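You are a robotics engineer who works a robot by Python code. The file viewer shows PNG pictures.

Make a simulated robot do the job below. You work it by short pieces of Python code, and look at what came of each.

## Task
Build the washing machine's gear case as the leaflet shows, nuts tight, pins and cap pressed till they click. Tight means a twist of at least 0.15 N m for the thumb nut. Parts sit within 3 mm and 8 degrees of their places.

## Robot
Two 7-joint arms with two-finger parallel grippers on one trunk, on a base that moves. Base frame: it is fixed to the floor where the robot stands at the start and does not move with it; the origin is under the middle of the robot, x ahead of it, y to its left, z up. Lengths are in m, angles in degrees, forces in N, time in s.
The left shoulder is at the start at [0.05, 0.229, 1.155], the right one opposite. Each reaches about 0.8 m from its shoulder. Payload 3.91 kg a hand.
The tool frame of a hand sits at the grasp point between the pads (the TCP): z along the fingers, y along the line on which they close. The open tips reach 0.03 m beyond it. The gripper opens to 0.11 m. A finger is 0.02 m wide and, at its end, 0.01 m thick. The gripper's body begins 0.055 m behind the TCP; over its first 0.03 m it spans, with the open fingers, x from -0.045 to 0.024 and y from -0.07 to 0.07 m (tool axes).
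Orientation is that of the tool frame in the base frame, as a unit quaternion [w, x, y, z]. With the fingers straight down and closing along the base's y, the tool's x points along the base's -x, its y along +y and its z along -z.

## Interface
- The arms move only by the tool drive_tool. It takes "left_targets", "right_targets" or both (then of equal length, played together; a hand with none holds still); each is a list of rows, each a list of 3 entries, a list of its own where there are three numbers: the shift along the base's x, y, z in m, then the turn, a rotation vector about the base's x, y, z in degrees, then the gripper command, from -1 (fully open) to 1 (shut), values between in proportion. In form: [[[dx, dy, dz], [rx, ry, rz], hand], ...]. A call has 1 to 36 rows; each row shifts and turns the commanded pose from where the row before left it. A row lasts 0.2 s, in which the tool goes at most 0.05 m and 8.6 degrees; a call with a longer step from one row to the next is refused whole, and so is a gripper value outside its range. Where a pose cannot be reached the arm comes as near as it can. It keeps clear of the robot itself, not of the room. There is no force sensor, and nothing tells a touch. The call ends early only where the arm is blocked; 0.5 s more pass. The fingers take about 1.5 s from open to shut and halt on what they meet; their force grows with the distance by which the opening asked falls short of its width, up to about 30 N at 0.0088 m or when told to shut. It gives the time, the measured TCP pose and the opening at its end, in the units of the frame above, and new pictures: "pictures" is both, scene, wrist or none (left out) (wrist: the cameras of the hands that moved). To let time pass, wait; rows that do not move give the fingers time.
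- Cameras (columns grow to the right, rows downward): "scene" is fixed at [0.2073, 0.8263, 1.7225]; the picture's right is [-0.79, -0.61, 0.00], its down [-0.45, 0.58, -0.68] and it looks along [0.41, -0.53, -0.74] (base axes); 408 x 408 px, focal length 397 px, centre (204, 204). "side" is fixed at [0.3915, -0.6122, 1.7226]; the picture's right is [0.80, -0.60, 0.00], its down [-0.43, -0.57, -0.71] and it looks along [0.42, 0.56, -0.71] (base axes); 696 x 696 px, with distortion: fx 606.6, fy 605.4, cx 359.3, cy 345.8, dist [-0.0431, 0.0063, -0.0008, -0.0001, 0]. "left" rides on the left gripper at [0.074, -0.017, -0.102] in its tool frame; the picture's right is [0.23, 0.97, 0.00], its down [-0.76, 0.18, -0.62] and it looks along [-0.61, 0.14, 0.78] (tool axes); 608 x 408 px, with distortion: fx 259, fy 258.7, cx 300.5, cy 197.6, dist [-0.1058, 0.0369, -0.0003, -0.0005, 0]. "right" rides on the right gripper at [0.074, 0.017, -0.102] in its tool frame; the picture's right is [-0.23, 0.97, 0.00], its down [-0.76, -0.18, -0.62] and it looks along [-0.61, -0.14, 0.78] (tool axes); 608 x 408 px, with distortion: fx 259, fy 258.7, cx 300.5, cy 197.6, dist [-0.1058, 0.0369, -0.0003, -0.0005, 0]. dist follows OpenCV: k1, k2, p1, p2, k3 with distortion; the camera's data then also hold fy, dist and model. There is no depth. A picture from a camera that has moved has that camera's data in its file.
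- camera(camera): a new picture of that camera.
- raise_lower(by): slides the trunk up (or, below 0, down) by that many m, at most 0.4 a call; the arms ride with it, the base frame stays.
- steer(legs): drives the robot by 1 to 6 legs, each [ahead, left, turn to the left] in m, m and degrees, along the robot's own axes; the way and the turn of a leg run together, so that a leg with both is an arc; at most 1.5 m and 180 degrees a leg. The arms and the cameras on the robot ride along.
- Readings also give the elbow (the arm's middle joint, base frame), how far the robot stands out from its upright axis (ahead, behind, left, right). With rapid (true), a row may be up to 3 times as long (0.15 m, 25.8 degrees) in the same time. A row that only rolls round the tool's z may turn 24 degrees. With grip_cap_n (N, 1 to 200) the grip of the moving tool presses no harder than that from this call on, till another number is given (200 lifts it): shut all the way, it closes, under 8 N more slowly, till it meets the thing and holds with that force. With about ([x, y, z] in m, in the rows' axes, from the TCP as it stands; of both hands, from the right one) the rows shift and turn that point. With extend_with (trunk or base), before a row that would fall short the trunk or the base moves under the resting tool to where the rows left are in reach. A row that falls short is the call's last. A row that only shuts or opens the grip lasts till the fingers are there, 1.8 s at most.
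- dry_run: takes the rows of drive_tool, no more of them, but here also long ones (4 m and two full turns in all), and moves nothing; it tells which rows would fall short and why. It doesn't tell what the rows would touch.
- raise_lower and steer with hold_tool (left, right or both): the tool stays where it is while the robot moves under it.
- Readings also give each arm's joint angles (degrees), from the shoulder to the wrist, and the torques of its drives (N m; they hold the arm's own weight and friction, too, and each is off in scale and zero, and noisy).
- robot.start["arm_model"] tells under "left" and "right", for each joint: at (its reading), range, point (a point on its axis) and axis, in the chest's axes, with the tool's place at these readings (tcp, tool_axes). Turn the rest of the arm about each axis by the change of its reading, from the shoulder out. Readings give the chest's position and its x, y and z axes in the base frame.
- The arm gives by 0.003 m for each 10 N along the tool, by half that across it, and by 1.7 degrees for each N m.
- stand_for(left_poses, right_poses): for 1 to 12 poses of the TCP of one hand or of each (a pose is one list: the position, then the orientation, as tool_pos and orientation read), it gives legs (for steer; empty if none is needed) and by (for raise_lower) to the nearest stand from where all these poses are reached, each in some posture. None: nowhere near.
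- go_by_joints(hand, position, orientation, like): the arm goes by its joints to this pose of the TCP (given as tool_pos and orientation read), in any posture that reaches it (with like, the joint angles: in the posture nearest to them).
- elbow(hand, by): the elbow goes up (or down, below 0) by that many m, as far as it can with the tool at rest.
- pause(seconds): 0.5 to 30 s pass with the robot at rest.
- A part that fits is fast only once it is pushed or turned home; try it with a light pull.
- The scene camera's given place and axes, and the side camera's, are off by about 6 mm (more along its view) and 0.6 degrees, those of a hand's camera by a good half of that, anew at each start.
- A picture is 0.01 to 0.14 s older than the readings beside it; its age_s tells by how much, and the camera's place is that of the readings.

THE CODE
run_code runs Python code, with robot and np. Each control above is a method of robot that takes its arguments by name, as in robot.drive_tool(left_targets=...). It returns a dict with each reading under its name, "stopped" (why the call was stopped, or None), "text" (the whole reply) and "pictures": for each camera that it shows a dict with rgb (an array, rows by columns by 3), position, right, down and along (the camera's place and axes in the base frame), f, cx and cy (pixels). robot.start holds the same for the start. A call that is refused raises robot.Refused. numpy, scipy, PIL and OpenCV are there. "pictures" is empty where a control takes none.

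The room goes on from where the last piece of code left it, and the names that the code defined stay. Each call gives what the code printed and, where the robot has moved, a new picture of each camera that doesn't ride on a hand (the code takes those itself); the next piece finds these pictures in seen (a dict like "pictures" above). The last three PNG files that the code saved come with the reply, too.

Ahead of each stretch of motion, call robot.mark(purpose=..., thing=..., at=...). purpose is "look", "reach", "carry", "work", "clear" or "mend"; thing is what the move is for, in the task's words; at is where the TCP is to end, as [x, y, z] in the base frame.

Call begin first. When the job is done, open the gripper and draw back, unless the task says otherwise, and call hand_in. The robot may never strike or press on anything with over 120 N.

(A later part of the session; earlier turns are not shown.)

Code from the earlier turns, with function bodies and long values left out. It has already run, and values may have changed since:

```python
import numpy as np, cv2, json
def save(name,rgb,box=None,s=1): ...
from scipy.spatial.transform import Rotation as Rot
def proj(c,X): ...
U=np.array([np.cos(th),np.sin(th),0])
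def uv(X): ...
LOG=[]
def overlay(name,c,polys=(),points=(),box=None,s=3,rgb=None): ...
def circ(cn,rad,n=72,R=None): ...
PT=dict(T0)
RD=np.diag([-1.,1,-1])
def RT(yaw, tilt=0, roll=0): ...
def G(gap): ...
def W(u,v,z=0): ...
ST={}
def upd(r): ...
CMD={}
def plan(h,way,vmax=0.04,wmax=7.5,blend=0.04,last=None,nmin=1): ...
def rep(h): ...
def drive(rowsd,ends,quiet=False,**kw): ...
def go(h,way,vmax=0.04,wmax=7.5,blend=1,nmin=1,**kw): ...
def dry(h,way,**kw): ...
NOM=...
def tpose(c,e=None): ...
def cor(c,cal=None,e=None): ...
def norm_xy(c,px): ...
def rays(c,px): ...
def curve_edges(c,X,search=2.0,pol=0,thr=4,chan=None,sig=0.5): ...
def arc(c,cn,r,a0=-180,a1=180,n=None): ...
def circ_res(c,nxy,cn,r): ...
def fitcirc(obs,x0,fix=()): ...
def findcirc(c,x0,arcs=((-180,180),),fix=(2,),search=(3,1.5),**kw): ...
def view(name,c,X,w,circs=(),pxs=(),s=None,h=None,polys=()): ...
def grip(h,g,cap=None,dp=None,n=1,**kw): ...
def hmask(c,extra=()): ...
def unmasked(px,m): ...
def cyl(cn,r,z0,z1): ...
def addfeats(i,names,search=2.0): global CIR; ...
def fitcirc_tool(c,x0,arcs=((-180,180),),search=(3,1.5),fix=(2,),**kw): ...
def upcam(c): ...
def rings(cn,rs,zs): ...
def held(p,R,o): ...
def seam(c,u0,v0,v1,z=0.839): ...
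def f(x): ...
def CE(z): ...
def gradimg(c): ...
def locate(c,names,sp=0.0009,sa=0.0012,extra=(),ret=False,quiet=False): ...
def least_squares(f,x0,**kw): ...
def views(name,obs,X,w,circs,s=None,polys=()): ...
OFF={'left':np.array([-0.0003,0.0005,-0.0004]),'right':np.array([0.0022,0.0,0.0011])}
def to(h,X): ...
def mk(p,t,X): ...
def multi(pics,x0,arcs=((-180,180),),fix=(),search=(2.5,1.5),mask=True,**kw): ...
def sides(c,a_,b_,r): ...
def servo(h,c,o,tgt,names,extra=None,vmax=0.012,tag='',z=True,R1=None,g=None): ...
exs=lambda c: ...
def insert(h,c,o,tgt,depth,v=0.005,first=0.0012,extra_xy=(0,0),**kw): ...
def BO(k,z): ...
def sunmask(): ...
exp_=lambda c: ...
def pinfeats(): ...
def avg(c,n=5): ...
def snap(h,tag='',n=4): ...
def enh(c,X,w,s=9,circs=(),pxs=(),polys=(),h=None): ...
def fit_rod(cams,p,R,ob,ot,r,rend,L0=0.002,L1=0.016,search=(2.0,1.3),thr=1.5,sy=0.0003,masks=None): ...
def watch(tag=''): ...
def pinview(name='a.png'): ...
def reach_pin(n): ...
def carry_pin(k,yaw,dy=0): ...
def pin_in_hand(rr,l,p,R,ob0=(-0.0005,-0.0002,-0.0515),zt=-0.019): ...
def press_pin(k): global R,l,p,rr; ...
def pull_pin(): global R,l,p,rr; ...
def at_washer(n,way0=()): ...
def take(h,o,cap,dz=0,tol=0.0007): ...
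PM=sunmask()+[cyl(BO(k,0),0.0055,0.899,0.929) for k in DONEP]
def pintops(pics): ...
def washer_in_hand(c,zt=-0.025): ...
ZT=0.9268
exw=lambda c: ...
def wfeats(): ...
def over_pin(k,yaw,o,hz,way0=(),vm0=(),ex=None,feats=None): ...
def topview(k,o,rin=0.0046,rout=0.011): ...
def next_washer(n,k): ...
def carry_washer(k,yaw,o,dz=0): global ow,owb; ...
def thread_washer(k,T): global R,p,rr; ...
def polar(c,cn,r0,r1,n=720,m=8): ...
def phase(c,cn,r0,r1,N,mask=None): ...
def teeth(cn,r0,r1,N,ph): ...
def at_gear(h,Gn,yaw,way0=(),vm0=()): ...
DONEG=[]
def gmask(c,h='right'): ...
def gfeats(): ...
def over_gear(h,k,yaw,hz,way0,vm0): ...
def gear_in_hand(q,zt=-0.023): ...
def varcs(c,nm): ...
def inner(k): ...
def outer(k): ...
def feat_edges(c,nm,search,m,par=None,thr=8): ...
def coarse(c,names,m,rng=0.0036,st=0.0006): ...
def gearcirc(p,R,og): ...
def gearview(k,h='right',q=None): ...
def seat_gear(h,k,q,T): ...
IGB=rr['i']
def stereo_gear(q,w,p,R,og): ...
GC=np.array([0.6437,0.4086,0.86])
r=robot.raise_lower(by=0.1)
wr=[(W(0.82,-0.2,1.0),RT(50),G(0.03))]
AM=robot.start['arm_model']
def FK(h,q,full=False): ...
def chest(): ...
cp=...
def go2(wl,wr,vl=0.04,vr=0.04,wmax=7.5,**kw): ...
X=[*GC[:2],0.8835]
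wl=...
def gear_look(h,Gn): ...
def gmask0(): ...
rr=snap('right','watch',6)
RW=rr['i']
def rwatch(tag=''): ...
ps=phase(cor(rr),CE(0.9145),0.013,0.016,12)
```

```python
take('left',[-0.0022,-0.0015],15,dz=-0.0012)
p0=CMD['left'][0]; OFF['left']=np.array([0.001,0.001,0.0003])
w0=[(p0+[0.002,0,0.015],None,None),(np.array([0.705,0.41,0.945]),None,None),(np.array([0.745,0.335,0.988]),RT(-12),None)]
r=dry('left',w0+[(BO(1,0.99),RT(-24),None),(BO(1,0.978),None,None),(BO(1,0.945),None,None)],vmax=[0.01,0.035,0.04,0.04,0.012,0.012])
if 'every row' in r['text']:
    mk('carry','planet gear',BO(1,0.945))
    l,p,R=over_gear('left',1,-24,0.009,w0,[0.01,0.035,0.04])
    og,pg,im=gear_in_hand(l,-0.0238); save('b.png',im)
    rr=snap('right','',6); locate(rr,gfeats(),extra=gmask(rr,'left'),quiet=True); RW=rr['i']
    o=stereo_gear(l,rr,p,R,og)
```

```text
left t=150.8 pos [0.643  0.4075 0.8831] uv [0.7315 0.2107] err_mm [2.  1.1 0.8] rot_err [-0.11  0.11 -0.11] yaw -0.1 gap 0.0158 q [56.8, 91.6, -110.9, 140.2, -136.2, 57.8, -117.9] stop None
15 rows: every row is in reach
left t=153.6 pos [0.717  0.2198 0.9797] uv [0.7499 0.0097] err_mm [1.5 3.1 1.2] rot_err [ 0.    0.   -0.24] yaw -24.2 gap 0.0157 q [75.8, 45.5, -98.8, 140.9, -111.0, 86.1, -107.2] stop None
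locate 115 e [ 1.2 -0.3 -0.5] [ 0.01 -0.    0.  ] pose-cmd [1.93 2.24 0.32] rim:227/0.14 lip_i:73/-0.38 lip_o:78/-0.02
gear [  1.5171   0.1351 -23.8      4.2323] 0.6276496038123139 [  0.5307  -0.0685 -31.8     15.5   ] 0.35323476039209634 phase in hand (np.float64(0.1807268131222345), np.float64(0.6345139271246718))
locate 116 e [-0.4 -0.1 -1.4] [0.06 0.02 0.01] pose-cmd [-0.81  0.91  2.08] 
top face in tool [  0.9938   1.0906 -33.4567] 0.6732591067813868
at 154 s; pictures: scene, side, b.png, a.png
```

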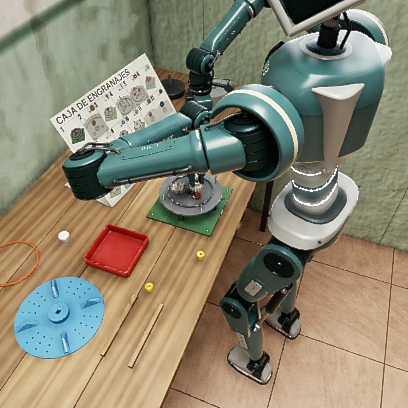

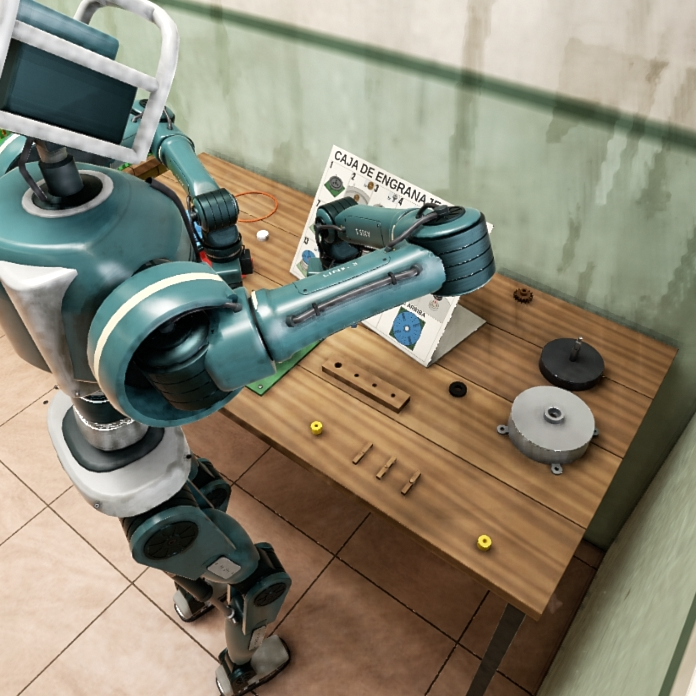

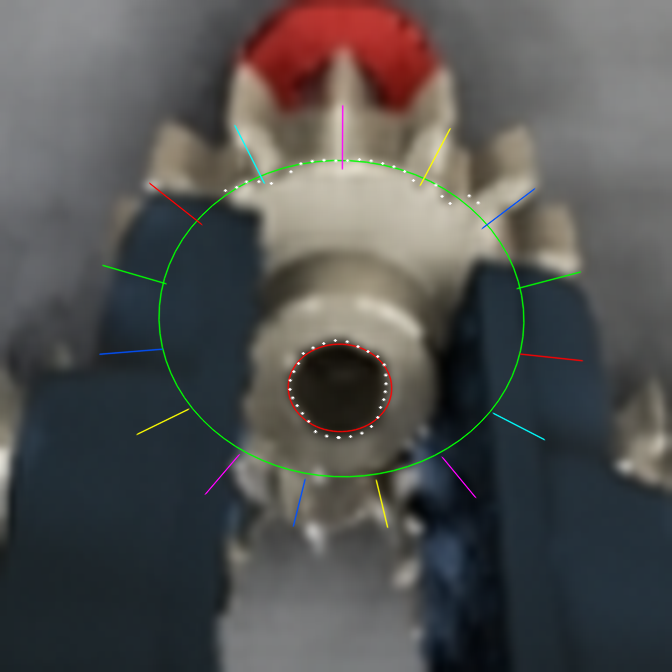

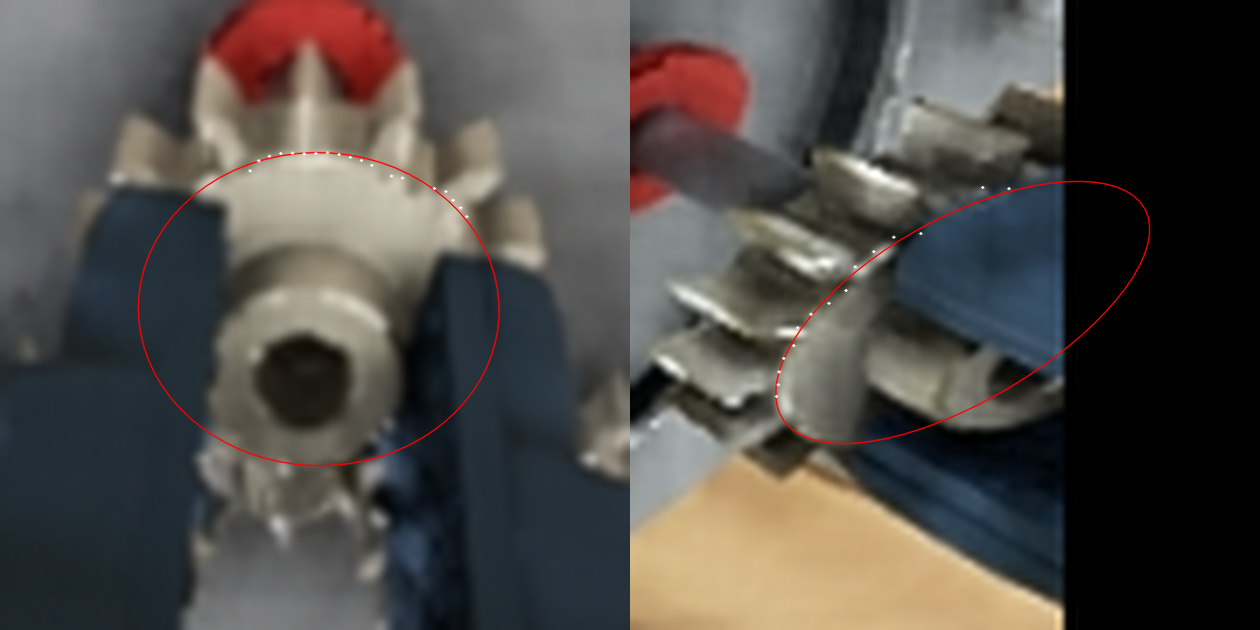

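```python
og=np.array([0.0014,0.0,-0.0242]); ogb=og-[0,0,0.02]
T=BO(1,0.9265)+[-0.0002,0.0005,0]
l=servo('left',l,ogb,T+[0,0,0.0025],gfeats(),lambda c:gmask(c,'left'),R1=RT(-23.2))
l=seat_gear('left',1,l,T)
```

```text
locate 117 e [ 1.2  0.9 -0.1] [ 0.04 -0.02  0.  ] pose-cmd [1.74 0.45 0.23] 
  off mm [-0.24 -1.72 -0.08] gap 0.0157 t 154.2
locate 118 e [0.2 1.  0.2] [ 0.   -0.03  0.  ] pose-cmd [ 1.55 -0.15  0.44] 
threaded [-0.3032 -0.1362 -7.7947]
in hand [  1.8915   0.1362 -24.2      4.269 ]
locate 119 e [ 0.9  1.1 -0.8] [-0.01 -0.07  0.  ] pose-cmd [ 1.3  -0.07  0.75] 
down [-0.2408  0.0512  1.1108] [9.04, 0.5, 4.29, 1.75, 0.23, 0.21, 0.01]
at 157 s; pictures: scene, side, a.png
```

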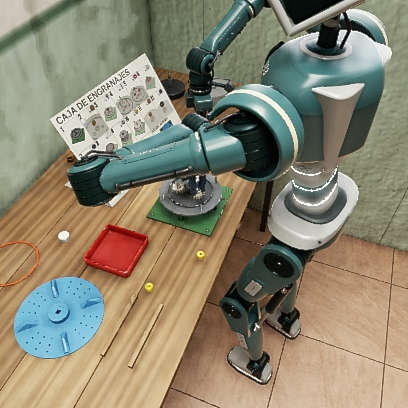

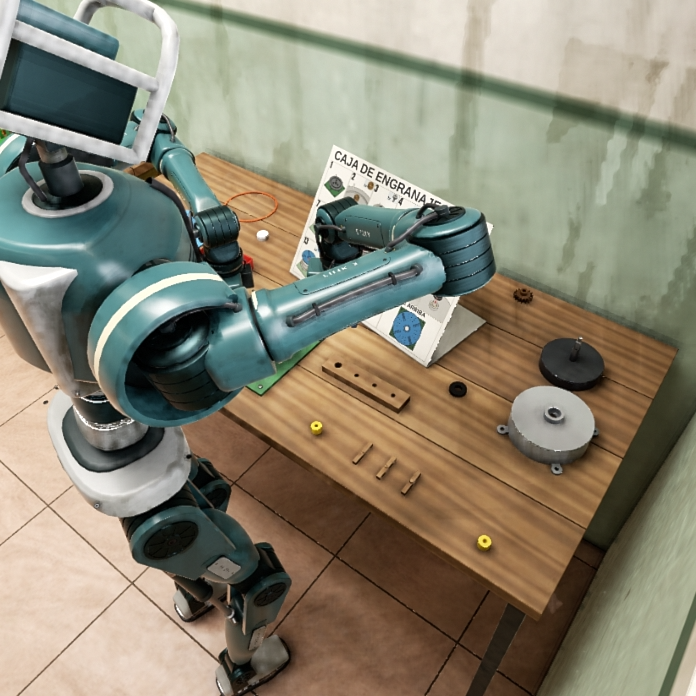

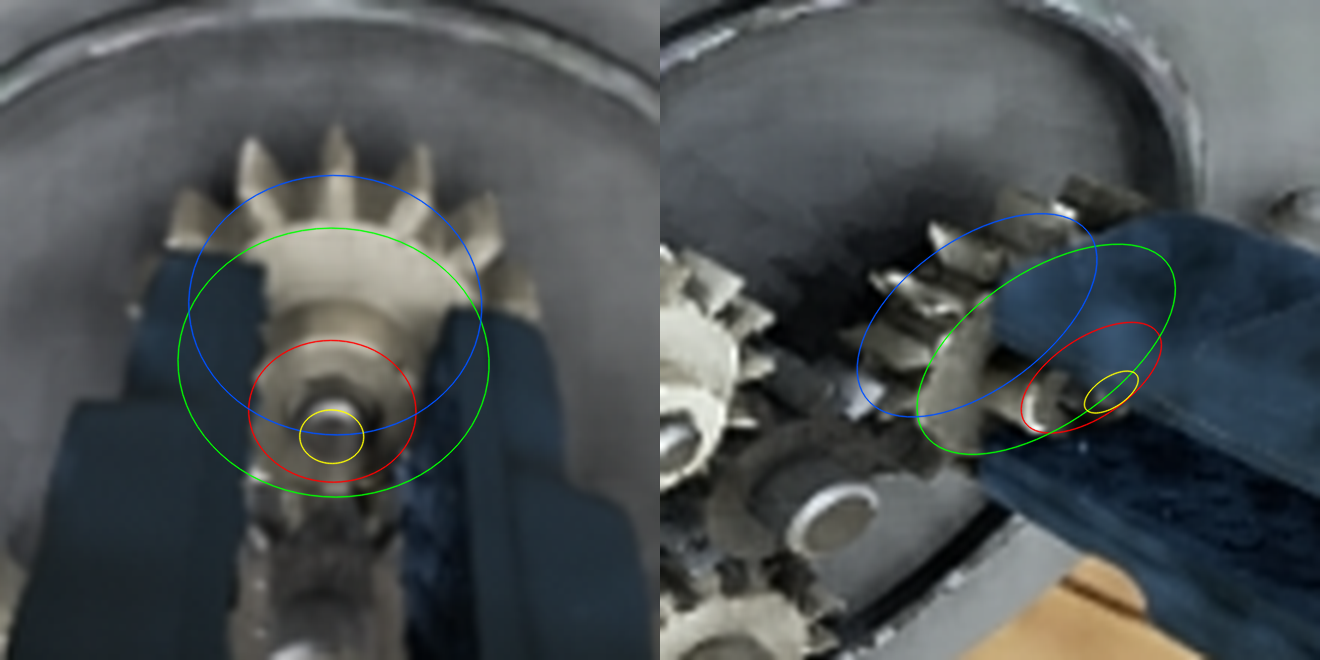

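```python
OR=[1,-0.5,-0.5]
def fit_wire(pics,x0,rw0):
    """torus lying flat: centre line circle x0, wire radius rw; edges on both sides"""
    x=np.array([*x0,rw0])
    for sr in(5,2.5,1.5):
        D=[]
        for i in pics:
            c=cor(LOG[i]); m=hmask(LOG[i]); X=circ(x[:3],x[3],160); t=np.gradient(X,axis=0); n=np.cross(t,X-c['position']); n/=np.linalg.norm(n,axis=1)[:,None]
            for s_ in(-1,1):
                best=max((unmasked(curve_edges(c,X+s_*n*x[4],sr,pl,12,chan=[1,-0.9,0]),m) for pl in(1,-1)),key=len) if sr<2 else None
                if best is None:
                    q0=proj(c,X);q1=proj(c,X+s_*n*x[4]); tt=np.gradient(q1,axis=0); sg=np.sign(np.median(((q0-q1)*np.c_[tt[:,1],-tt[:,0]]).sum(1)))
                    best=unmasked(curve_edges(c,X+s_*n*x[4],sr,int(sg),12,chan=[1,-0.9,0]),m)
                if len(best)>3: D.append((c,best,rays(c,best)))
        def f(x):
            out=[]; X=circ(x[:3],x[3],720)
            for c,px,v in D:
                v=v/np.linalg.norm(v,axis=1)[:,None]; d=X-c['position']; al=v@d.T; ds=np.sqrt(np.maximum((d**2).sum(1)-al**2,0)); j=ds.argmin(1); k=np.arange(len(v))
                out.append((ds[k,j]-x[4])/al[k,j]*c['f'])
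            return np.concatenate(out)
        s=least_squares(f,x,loss='soft_l1',f_scale=0.3,x_scale=0.001,diff_step=1e-3); x=s.x
    return x,np.median(np.abs(s.fun)),D
c8=cor(LOG[8]); px=np.array([(390,175),(420,112),(490,82),(549,120),(520,180),(440,219)],float)
x0,_=fitcirc([(c8,px)],[*W(1.155,0.37,0.841),0.068],(2,)); print(x0,uv(x0[:3]))
xg,e,D=fit_wire([8,9,10,20],x0,0.002); print('gasket',xg,uv(xg[:3]),e,[len(d[1]) for d in D])
save('a.png',view(None,cor(LOG[9]),xg[:3],115,[xg[:4]],[d[1] for d in D if d[0]['i']==9],s=5,h=90))
save('b.png',LOG[IGB]['rgb'],None,2)
```

```text
[0.9903 0.6685 0.841  0.0702] [1.1381 0.3637 0.841 ]
gasket [0.991  0.6684 0.8429 0.0692 0.0022] [1.1388 0.3634 0.8429] 0.4473360096642282 [161, 161, 77, 82, 84, 81, 156, 155]
at 157 s; pictures: a.png, b.png
```

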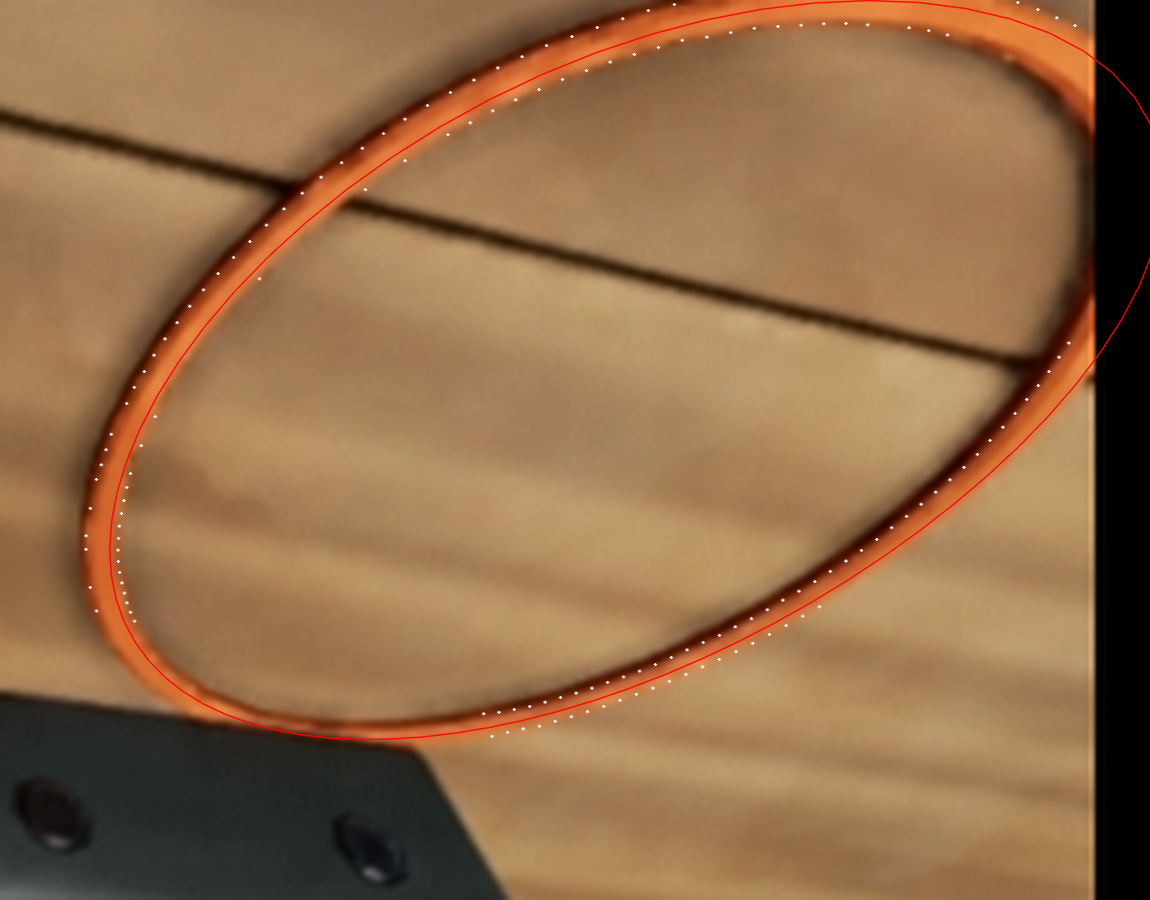

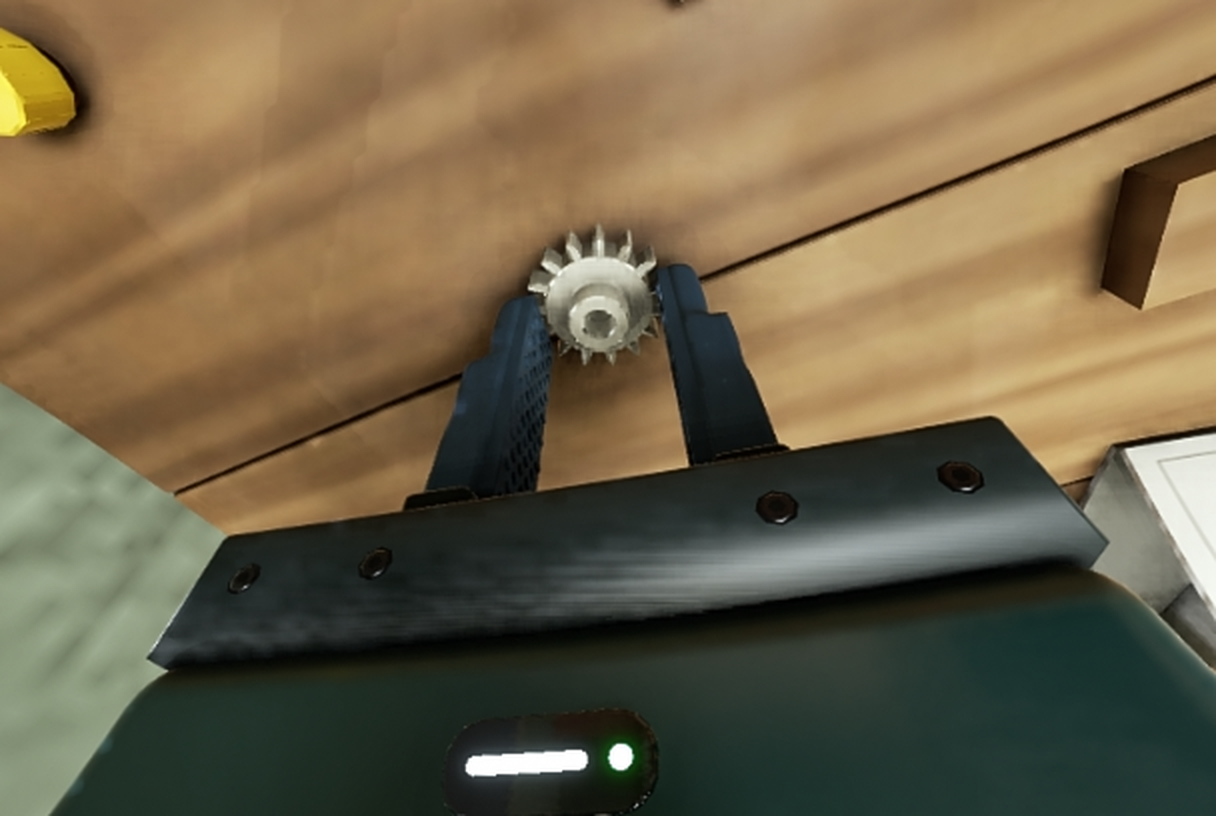

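```python
def joint_circles(pics,x0,spec,search=(3,1.8,1.3),fix=(),mask=True,extra=()):
    """x0 parameter vector; spec: list of (fn(x)->(centre,r), arcs or callable, kwargs)"""
    x=np.array(x0,float); fr=[i for i in range(len(x)) if i not in fix]
    for sr in search:
        D=[]
        for i in pics:
            c=cor(LOG[i]); m=hmask(LOG[i],extra) if mask else np.zeros(LOG[i]['rgb'].shape[:2],bool)
            for j,(fn,arcs,kw) in enumerate(spec):
                cn,r=fn(x); d=c['position']-np.array(cn); A_=arcs(np.hypot(d[0],d[1]),d[2],r) if callable(arcs) else arcs
                if not A_: continue
                px=unmasked(np.vstack([curve_edges(c,arc(c,cn,r,a0,a1),sr,**kw) for a0,a1 in A_]),m)
                if len(px)>3: D.append((c,j,px,norm_xy(c,px)))
        def f(y):
            z=x.copy(); z[fr]=y
            return np.concatenate([circ_res(c,n,np.array(spec[j][0](z)[0]),spec[j][0](z)[1])*min(1,np.sqrt(25/len(n))) for c,j,px,n in D])
        s=least_squares(f,x[fr],loss='soft_l1',f_scale=0.3,x_scale=0.001); x[fr]=s.x
    return x,float(np.median(np.abs(s.fun))),D
def jview(name,D,spec,x,i,X,w,s,h=None):
    return view(name,cor(LOG[i]),X,w,[[*fn(x)[0],fn(x)[1]] for fn,_,_ in spec],[d[2] for d in D if d[0]['i']==i],s=s,h=h)
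for i in(2,3): LOG[i]['i']=i
RG=dict(chan=[1,-0.9,0],thr=10); LU=dict(chan=[0.6,0.4,0],thr=10)
gspec=[(lambda x:([x[0],x[1],x[2]],x[3]),outer(0.1),dict(pol=-1,**RG)),(lambda x:([x[0],x[1],x[2]],x[4]),inner(0.1),dict(pol=1,**RG)),
       (lambda x:([x[0],x[1],x[2]],x[3]),inner(0.3),dict(pol=-1,**LU)),(lambda x:([x[0],x[1],x[2]],x[4]),outer(0.3),dict(pol=1,**LU))]
xg,e,D=joint_circles([8,9,10,20],[0.991,0.6684,0.843,0.0673,0.0712],gspec); print(xg,e)
jview('a.png',D,gspec,xg,8,xg[:3],95,6,h=80)
rs=[(lambda x:([x[0],x[1],x[2]],x[3]),inner(0.05),dict(pol=-1,thr=8)),(lambda x:([x[0],x[1],0.839],x[3]),outer(0.1),dict(pol=-1,thr=8))]
RS=PT['ringshaft']; print(RS)
xr,e,D=joint_circles([7,2,15,21],[*RS[:2],0.865,0.06],rs,search=(5,3,1.5)); print('ring',xr,e)
ims=[jview(None,D,rs,xr,i,[*xr[:2],0.88],w,s) for i,w,s in((7,40,8),(2,50,6),(15,64,5))]; save('b.png',np.hstack([q[:600] for q in ims]))
```

```text
[0.9916 0.6686 0.8429 0.067  0.0719] 0.2759683672782355
[ 1.2049 -0.2171  0.9224]
ring [ 1.2042 -0.2175  0.8659  0.0594] 0.24757414213576162
at 157 s; pictures: a.png, b.png
```

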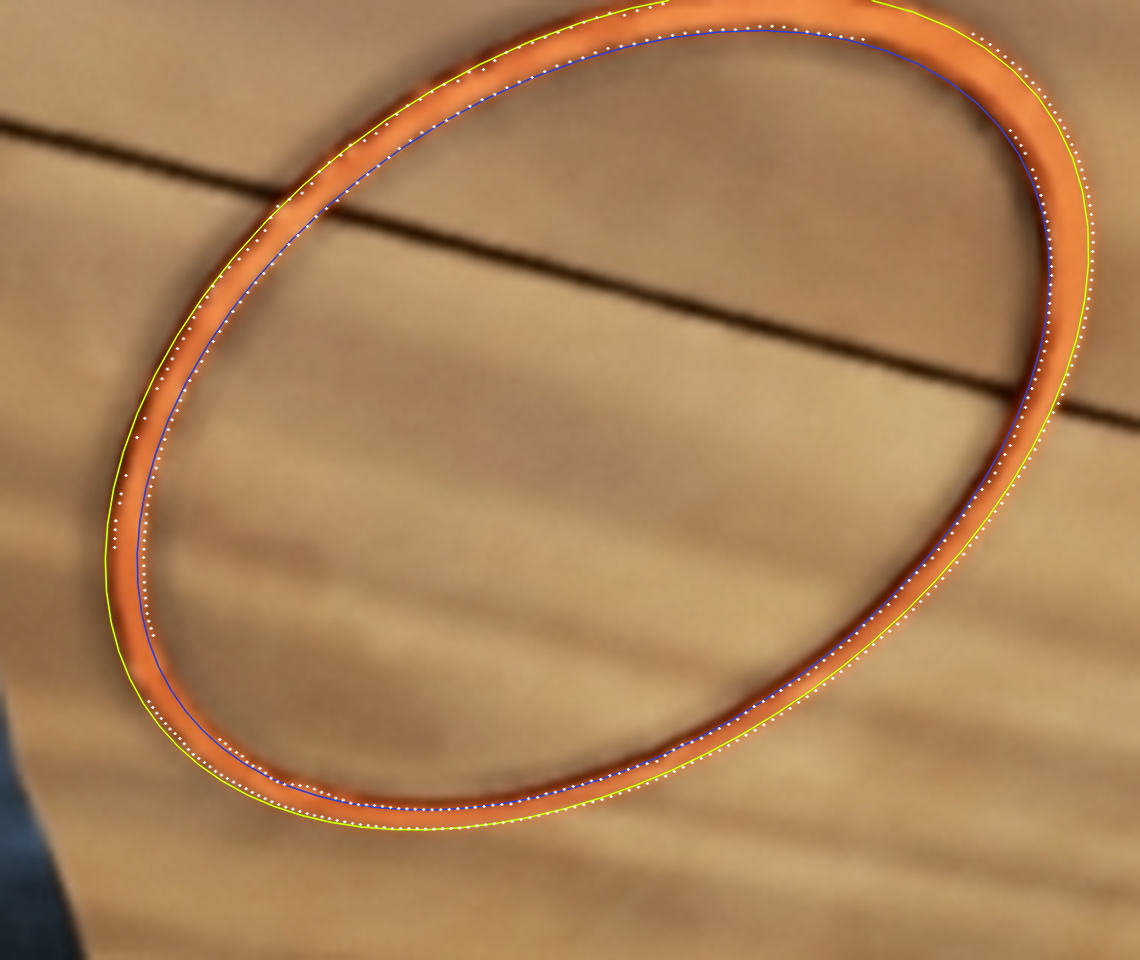

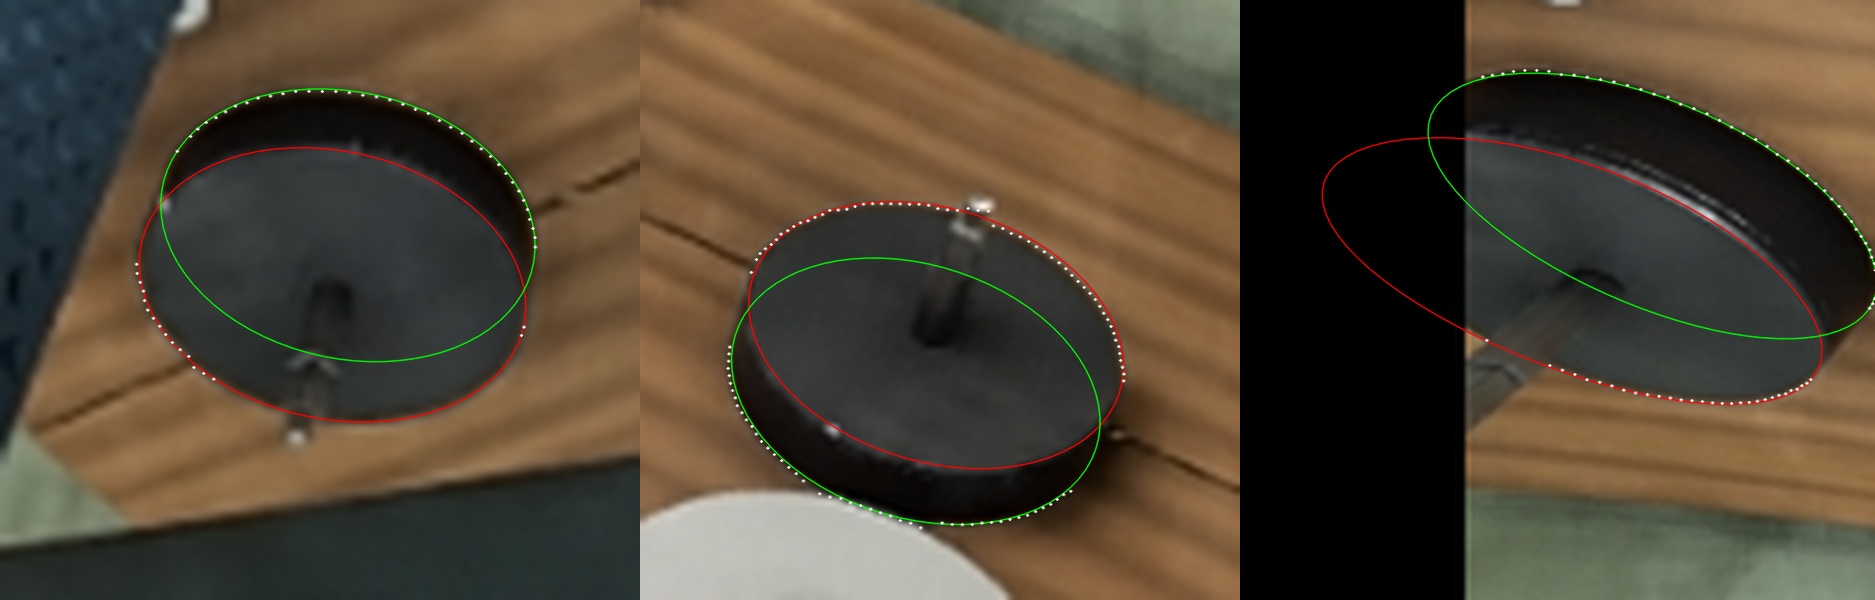

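```python
p=CMD['left'][0]+[0,0,0.045]
mk('clear','third planet gear',p)
grip('left',G(0.027)); DONEG.append(1)
go('left',[(p,None,None)],vmax=0.02)
l=snap('left','gears_done'); q=rwatch()
locate(l,gfeats(),extra=gmask0()); 
a=view(None,cor(l),CE(0.91),110,s=4); b=view(None,cor(q),CE(0.91),70,s=6)
save('a.png',a); save('b.png',b); save('c.png',l['rgb'],s=2)
```

```text
left t=157.5 pos [0.7137 0.2171 0.9487] uv [0.7459 0.0081] err_mm [ 0.1 -1.3  2.1] rot_err [ 0.    0.   -0.12] yaw -23.3 gap 0.0269 q [71.7, 44.9, -102.2, 138.7, -117.6, 83.8, -106.7] stop None
left t=158.7 pos [0.7155 0.2187 0.992 ] uv [0.7481 0.0091] err_mm [1.9 0.3 0.4] rot_err [ 0.    0.   -0.12] yaw -23.3 gap 0.0269 q [78.1, 45.6, -98.1, 142.3, -108.3, 86.7, -105.5] stop None
locate 121 e [ 0.8  0.3 -0.2] [0.01 0.01 0.  ] pose-cmd [1.64 0.65 0.3 ] rim:216/0.09 lip_i:65/-0.38 lip_o:73/-0.00
at 159 s; pictures: scene, side, a.png, b.png, c.png
```

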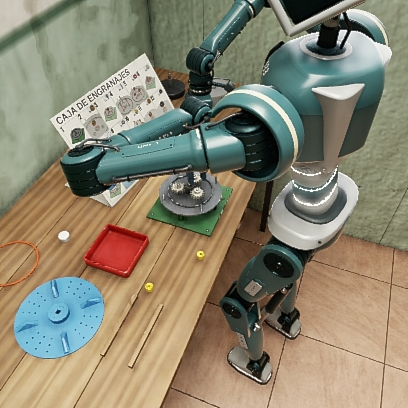

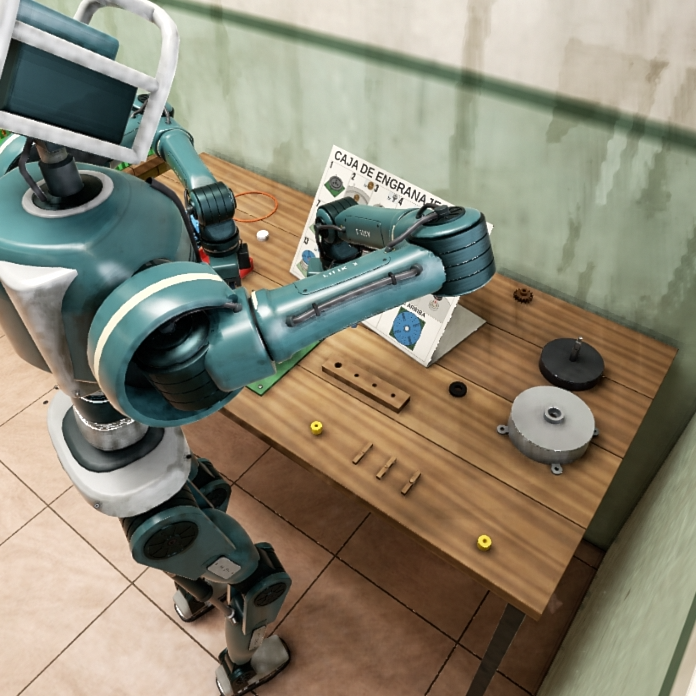

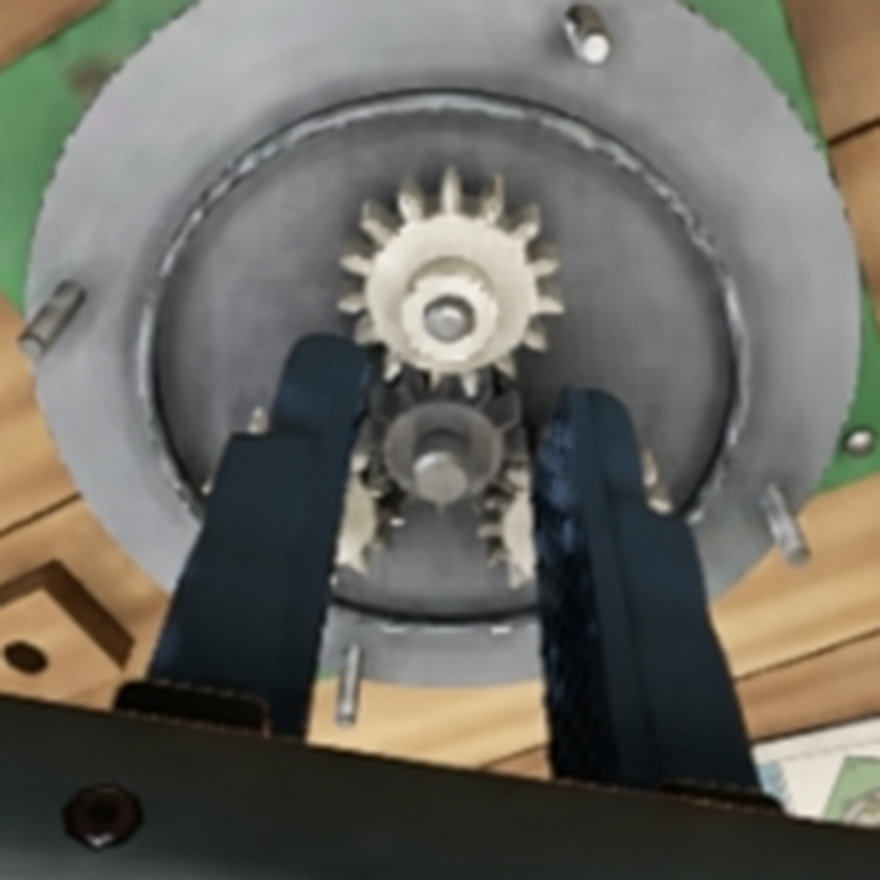

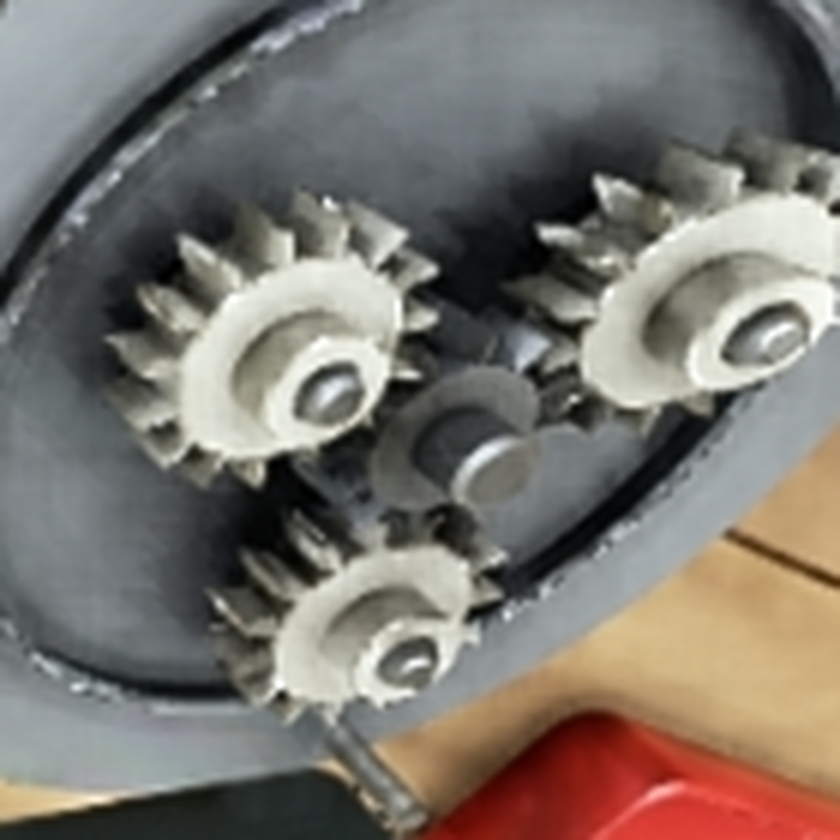

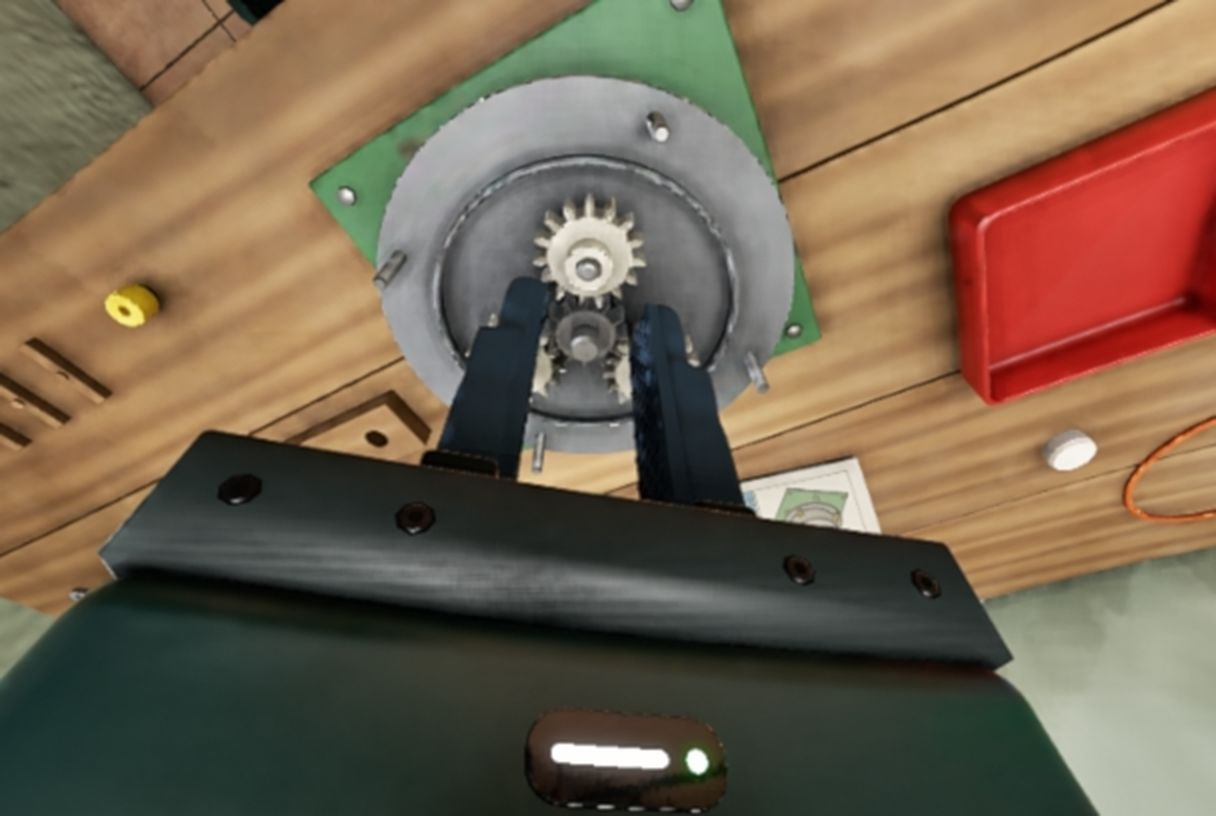

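```python
LB=[PT['leafBL'],PT['leafBR'],PT['leafTR'],PT['leafTL']]
def rect(c,w=1300):
    h=int(w*0.3/0.42); s,t=np.meshgrid(np.linspace(-0.02,1.02,w),np.linspace(1.02,-0.02,h))
    X=(LB[0][None,None]*((1-s)*(1-t))[...,None]+LB[1]*(s*(1-t))[...,None]+LB[2]*(s*t)[...,None]+LB[3]*((1-s)*t)[...,None])
    q=proj(c,X.reshape(-1,3)).reshape(h,w,2).astype(np.float32)-0.5
    return cv2.remap(np.asarray(c['rgb']).astype(np.uint8),q[...,0],q[...,1],cv2.INTER_LANCZOS4)
for i in range(8): print(i,LOG[i]['cam'],np.round(LOG[i]['position'],3),np.round(LOG[i]['along'],2))
ids=[i for i in range(8) if LOG[i]['cam']=='side']
save('a.png',rect(cor(LOG[ids[0]])))
save('b.png',np.vstack([np.hstack([LOG[i]['rgb'] for i in (2,3)]),np.hstack([LOG[i]['rgb'] for i in (4,5)]),np.hstack([LOG[i]['rgb'] for i in (6,7)])]))
```

```text
0 left [0.236 0.151 1.233] [ 0.61  0.14 -0.78]
1 right [ 0.338 -0.047  1.318] [ 0.61 -0.14 -0.78]
2 side [ 0.392 -0.612  1.723] [ 0.42  0.56 -0.71]
3 scene [0.207 0.826 1.722] [ 0.41 -0.53 -0.74]
4 left [0.565 0.206 1.233] [ 0.61  0.14 -0.78]
5 right [0.668 0.011 1.318] [ 0.61 -0.14 -0.78]
6 left [0.696 0.231 1.233] [ 0.61  0.14 -0.78]
7 right [0.8   0.035 1.318] [ 0.61 -0.14 -0.78]
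Traceback (most recent call last):
  File "code103", line 10, in <module>
    save('b.png',np.vstack([np.hstack([LOG[i]['rgb'] for i in (2,3)]),np.hstack([LOG[i]['rgb'] for i in (4,5)]),np.hstack([LOG[i]['rgb'] for i in (6,7)])]))
                            ~~~~~~~~~^^^^^^^^^^^^^^^^^^^^^^^^^^^^^^^^
ValueError: all the input array dimensions except for the concatenation axis must match exactly, but along dimension 0, the array at index 0 has size 696 and the array at index 1 has size 408
at 159 s; pictures: a.png
```

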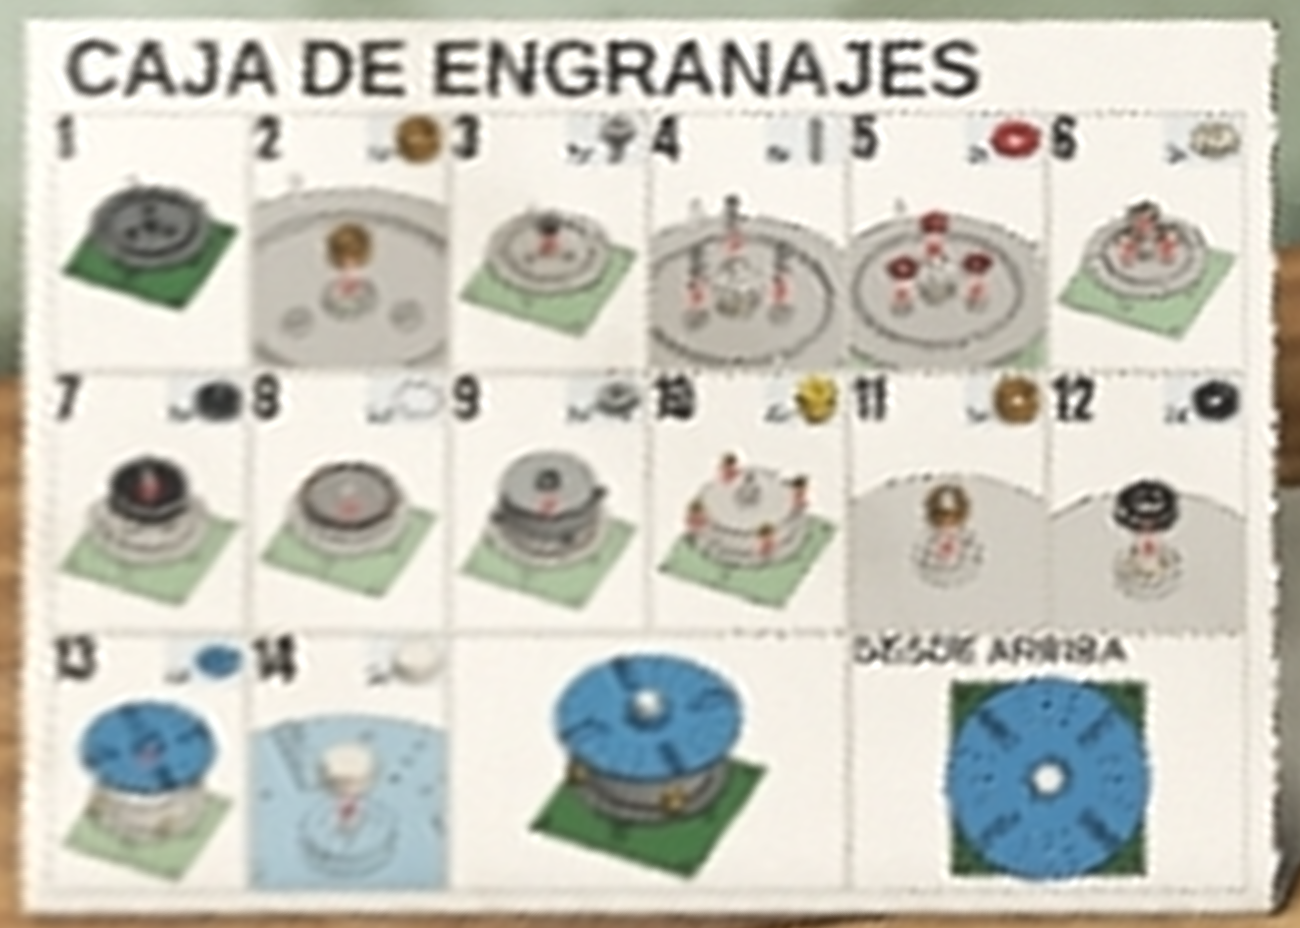

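```python
GK=np.array([0.9914,0.6685,0.8425]); TZ=0.839
yr=85; YG=16.3+yr
def rightv(yaw): return np.array([np.sin(np.radians(yaw)),-np.cos(np.radians(yaw)),0])
gp=GK-0.0693*rightv(YG); print(gp,uv(gp))
pH=np.array([gp[0],gp[1],TZ+0.0297+0.03])
way=[(W(0.86,0.17,1.0),RT(25),G(0.024)),(pH+[0,0,0.04],RT(YG),G(0.022)),(pH,None,None)]
r=dry('left',way)
r=dry('left',way+[(pH-[0,0,0.031],None,None)])
print({k:v for k,v in ST.items()})
```

```text
[0.9234 0.6549 0.8425] [1.0701 0.3694 0.8425]
20 rows: every row is in reach
20 rows: every row is in reach
{'stopped': None, 'time_s': 158.7, 'left_tool_pos': [0.7155, 0.2187, 0.992], 'left_orientation': [0.0, 0.202, 0.979, 0.0], 'left_finger_gap': 0.0269, 'left_joint angles': [78.1, 45.6, -98.1, 142.3, -108.3, 86.7, -105.5], 'left_joint torques': [9.14, 0.35, 4.69, 1.09, -0.01, 0.13, 0.05], 'left_elbow': [0.7398, 0.5175, 1.2062], 'right_tool_pos': [0.8433, 0.039, 1.0037], 'right_orientation': [0.0, -0.423, 0.906, 0.002], 'right_finger_gap': 0.0289, 'right_joint angles': [102.7, 19.5, -115.7, 109.5, -85.0, 65.9, -144.0], 'right_joint torques': [13.07, 0.18, 6.24, -0.24, -0.01, -0.01, 0.01], 'right_elbow': [0.8021, -0.2334, 1.3162], 'trunk travel left (down, up)': [-0.475, 0.028], 'robot x, y, heading': [0.4637, 0.0823, 0.1], 'stands out': [0.439, 0.295, 0.499, 0.38], 'chest position': [0.4608, 0.0811, 1.2568], 'chest axes': [[1.0, -0.0001, 0.0], [0.0001, 1.0, 0.0], [0.0, 0.0, 1.0]], "left joints allow a turn about the tool's z of": [70.0, -290.0], "right joints allow a turn about the tool's z of": [330.0, -20.0]}
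at 159 s; pictures: scene, side
```

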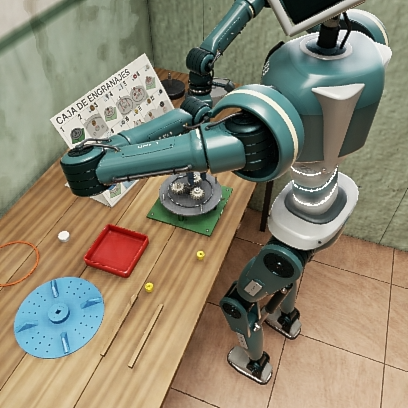

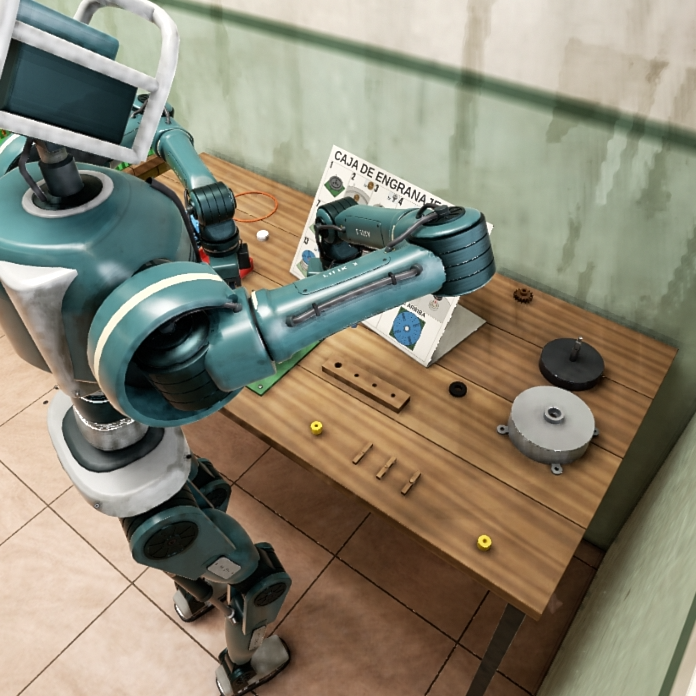

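```python
mk('reach','gasket',pH-[0,0,0.03])
way=[(W(0.86,0.19,1.0),RT(25),G(0.024)),(pH+[0,0,0.04],RT(YG),G(0.022)),(pH,None,None)]
go('left',way,vmax=[0.045,0.045,0.025],wmax=8)
c=snap('left','gasket_pre'); cc=cor(c)
overlay('a.png',cc,[circ(GK,0.067),circ(GK,0.0715)],s=2)
```

```text
left t=162.9 pos [0.9242 0.6553 0.9006] uv [1.071  0.3696] err_mm [0.8 0.4 1.9] rot_err [ 0.06  0.25 -0.1 ] yaw 101.2 gap 0.0221 q [69.4, 63.6, -92.5, 52.8, -84.5, 68.1, -90.5] stop None
at 163 s; pictures: scene, side, a.png
```

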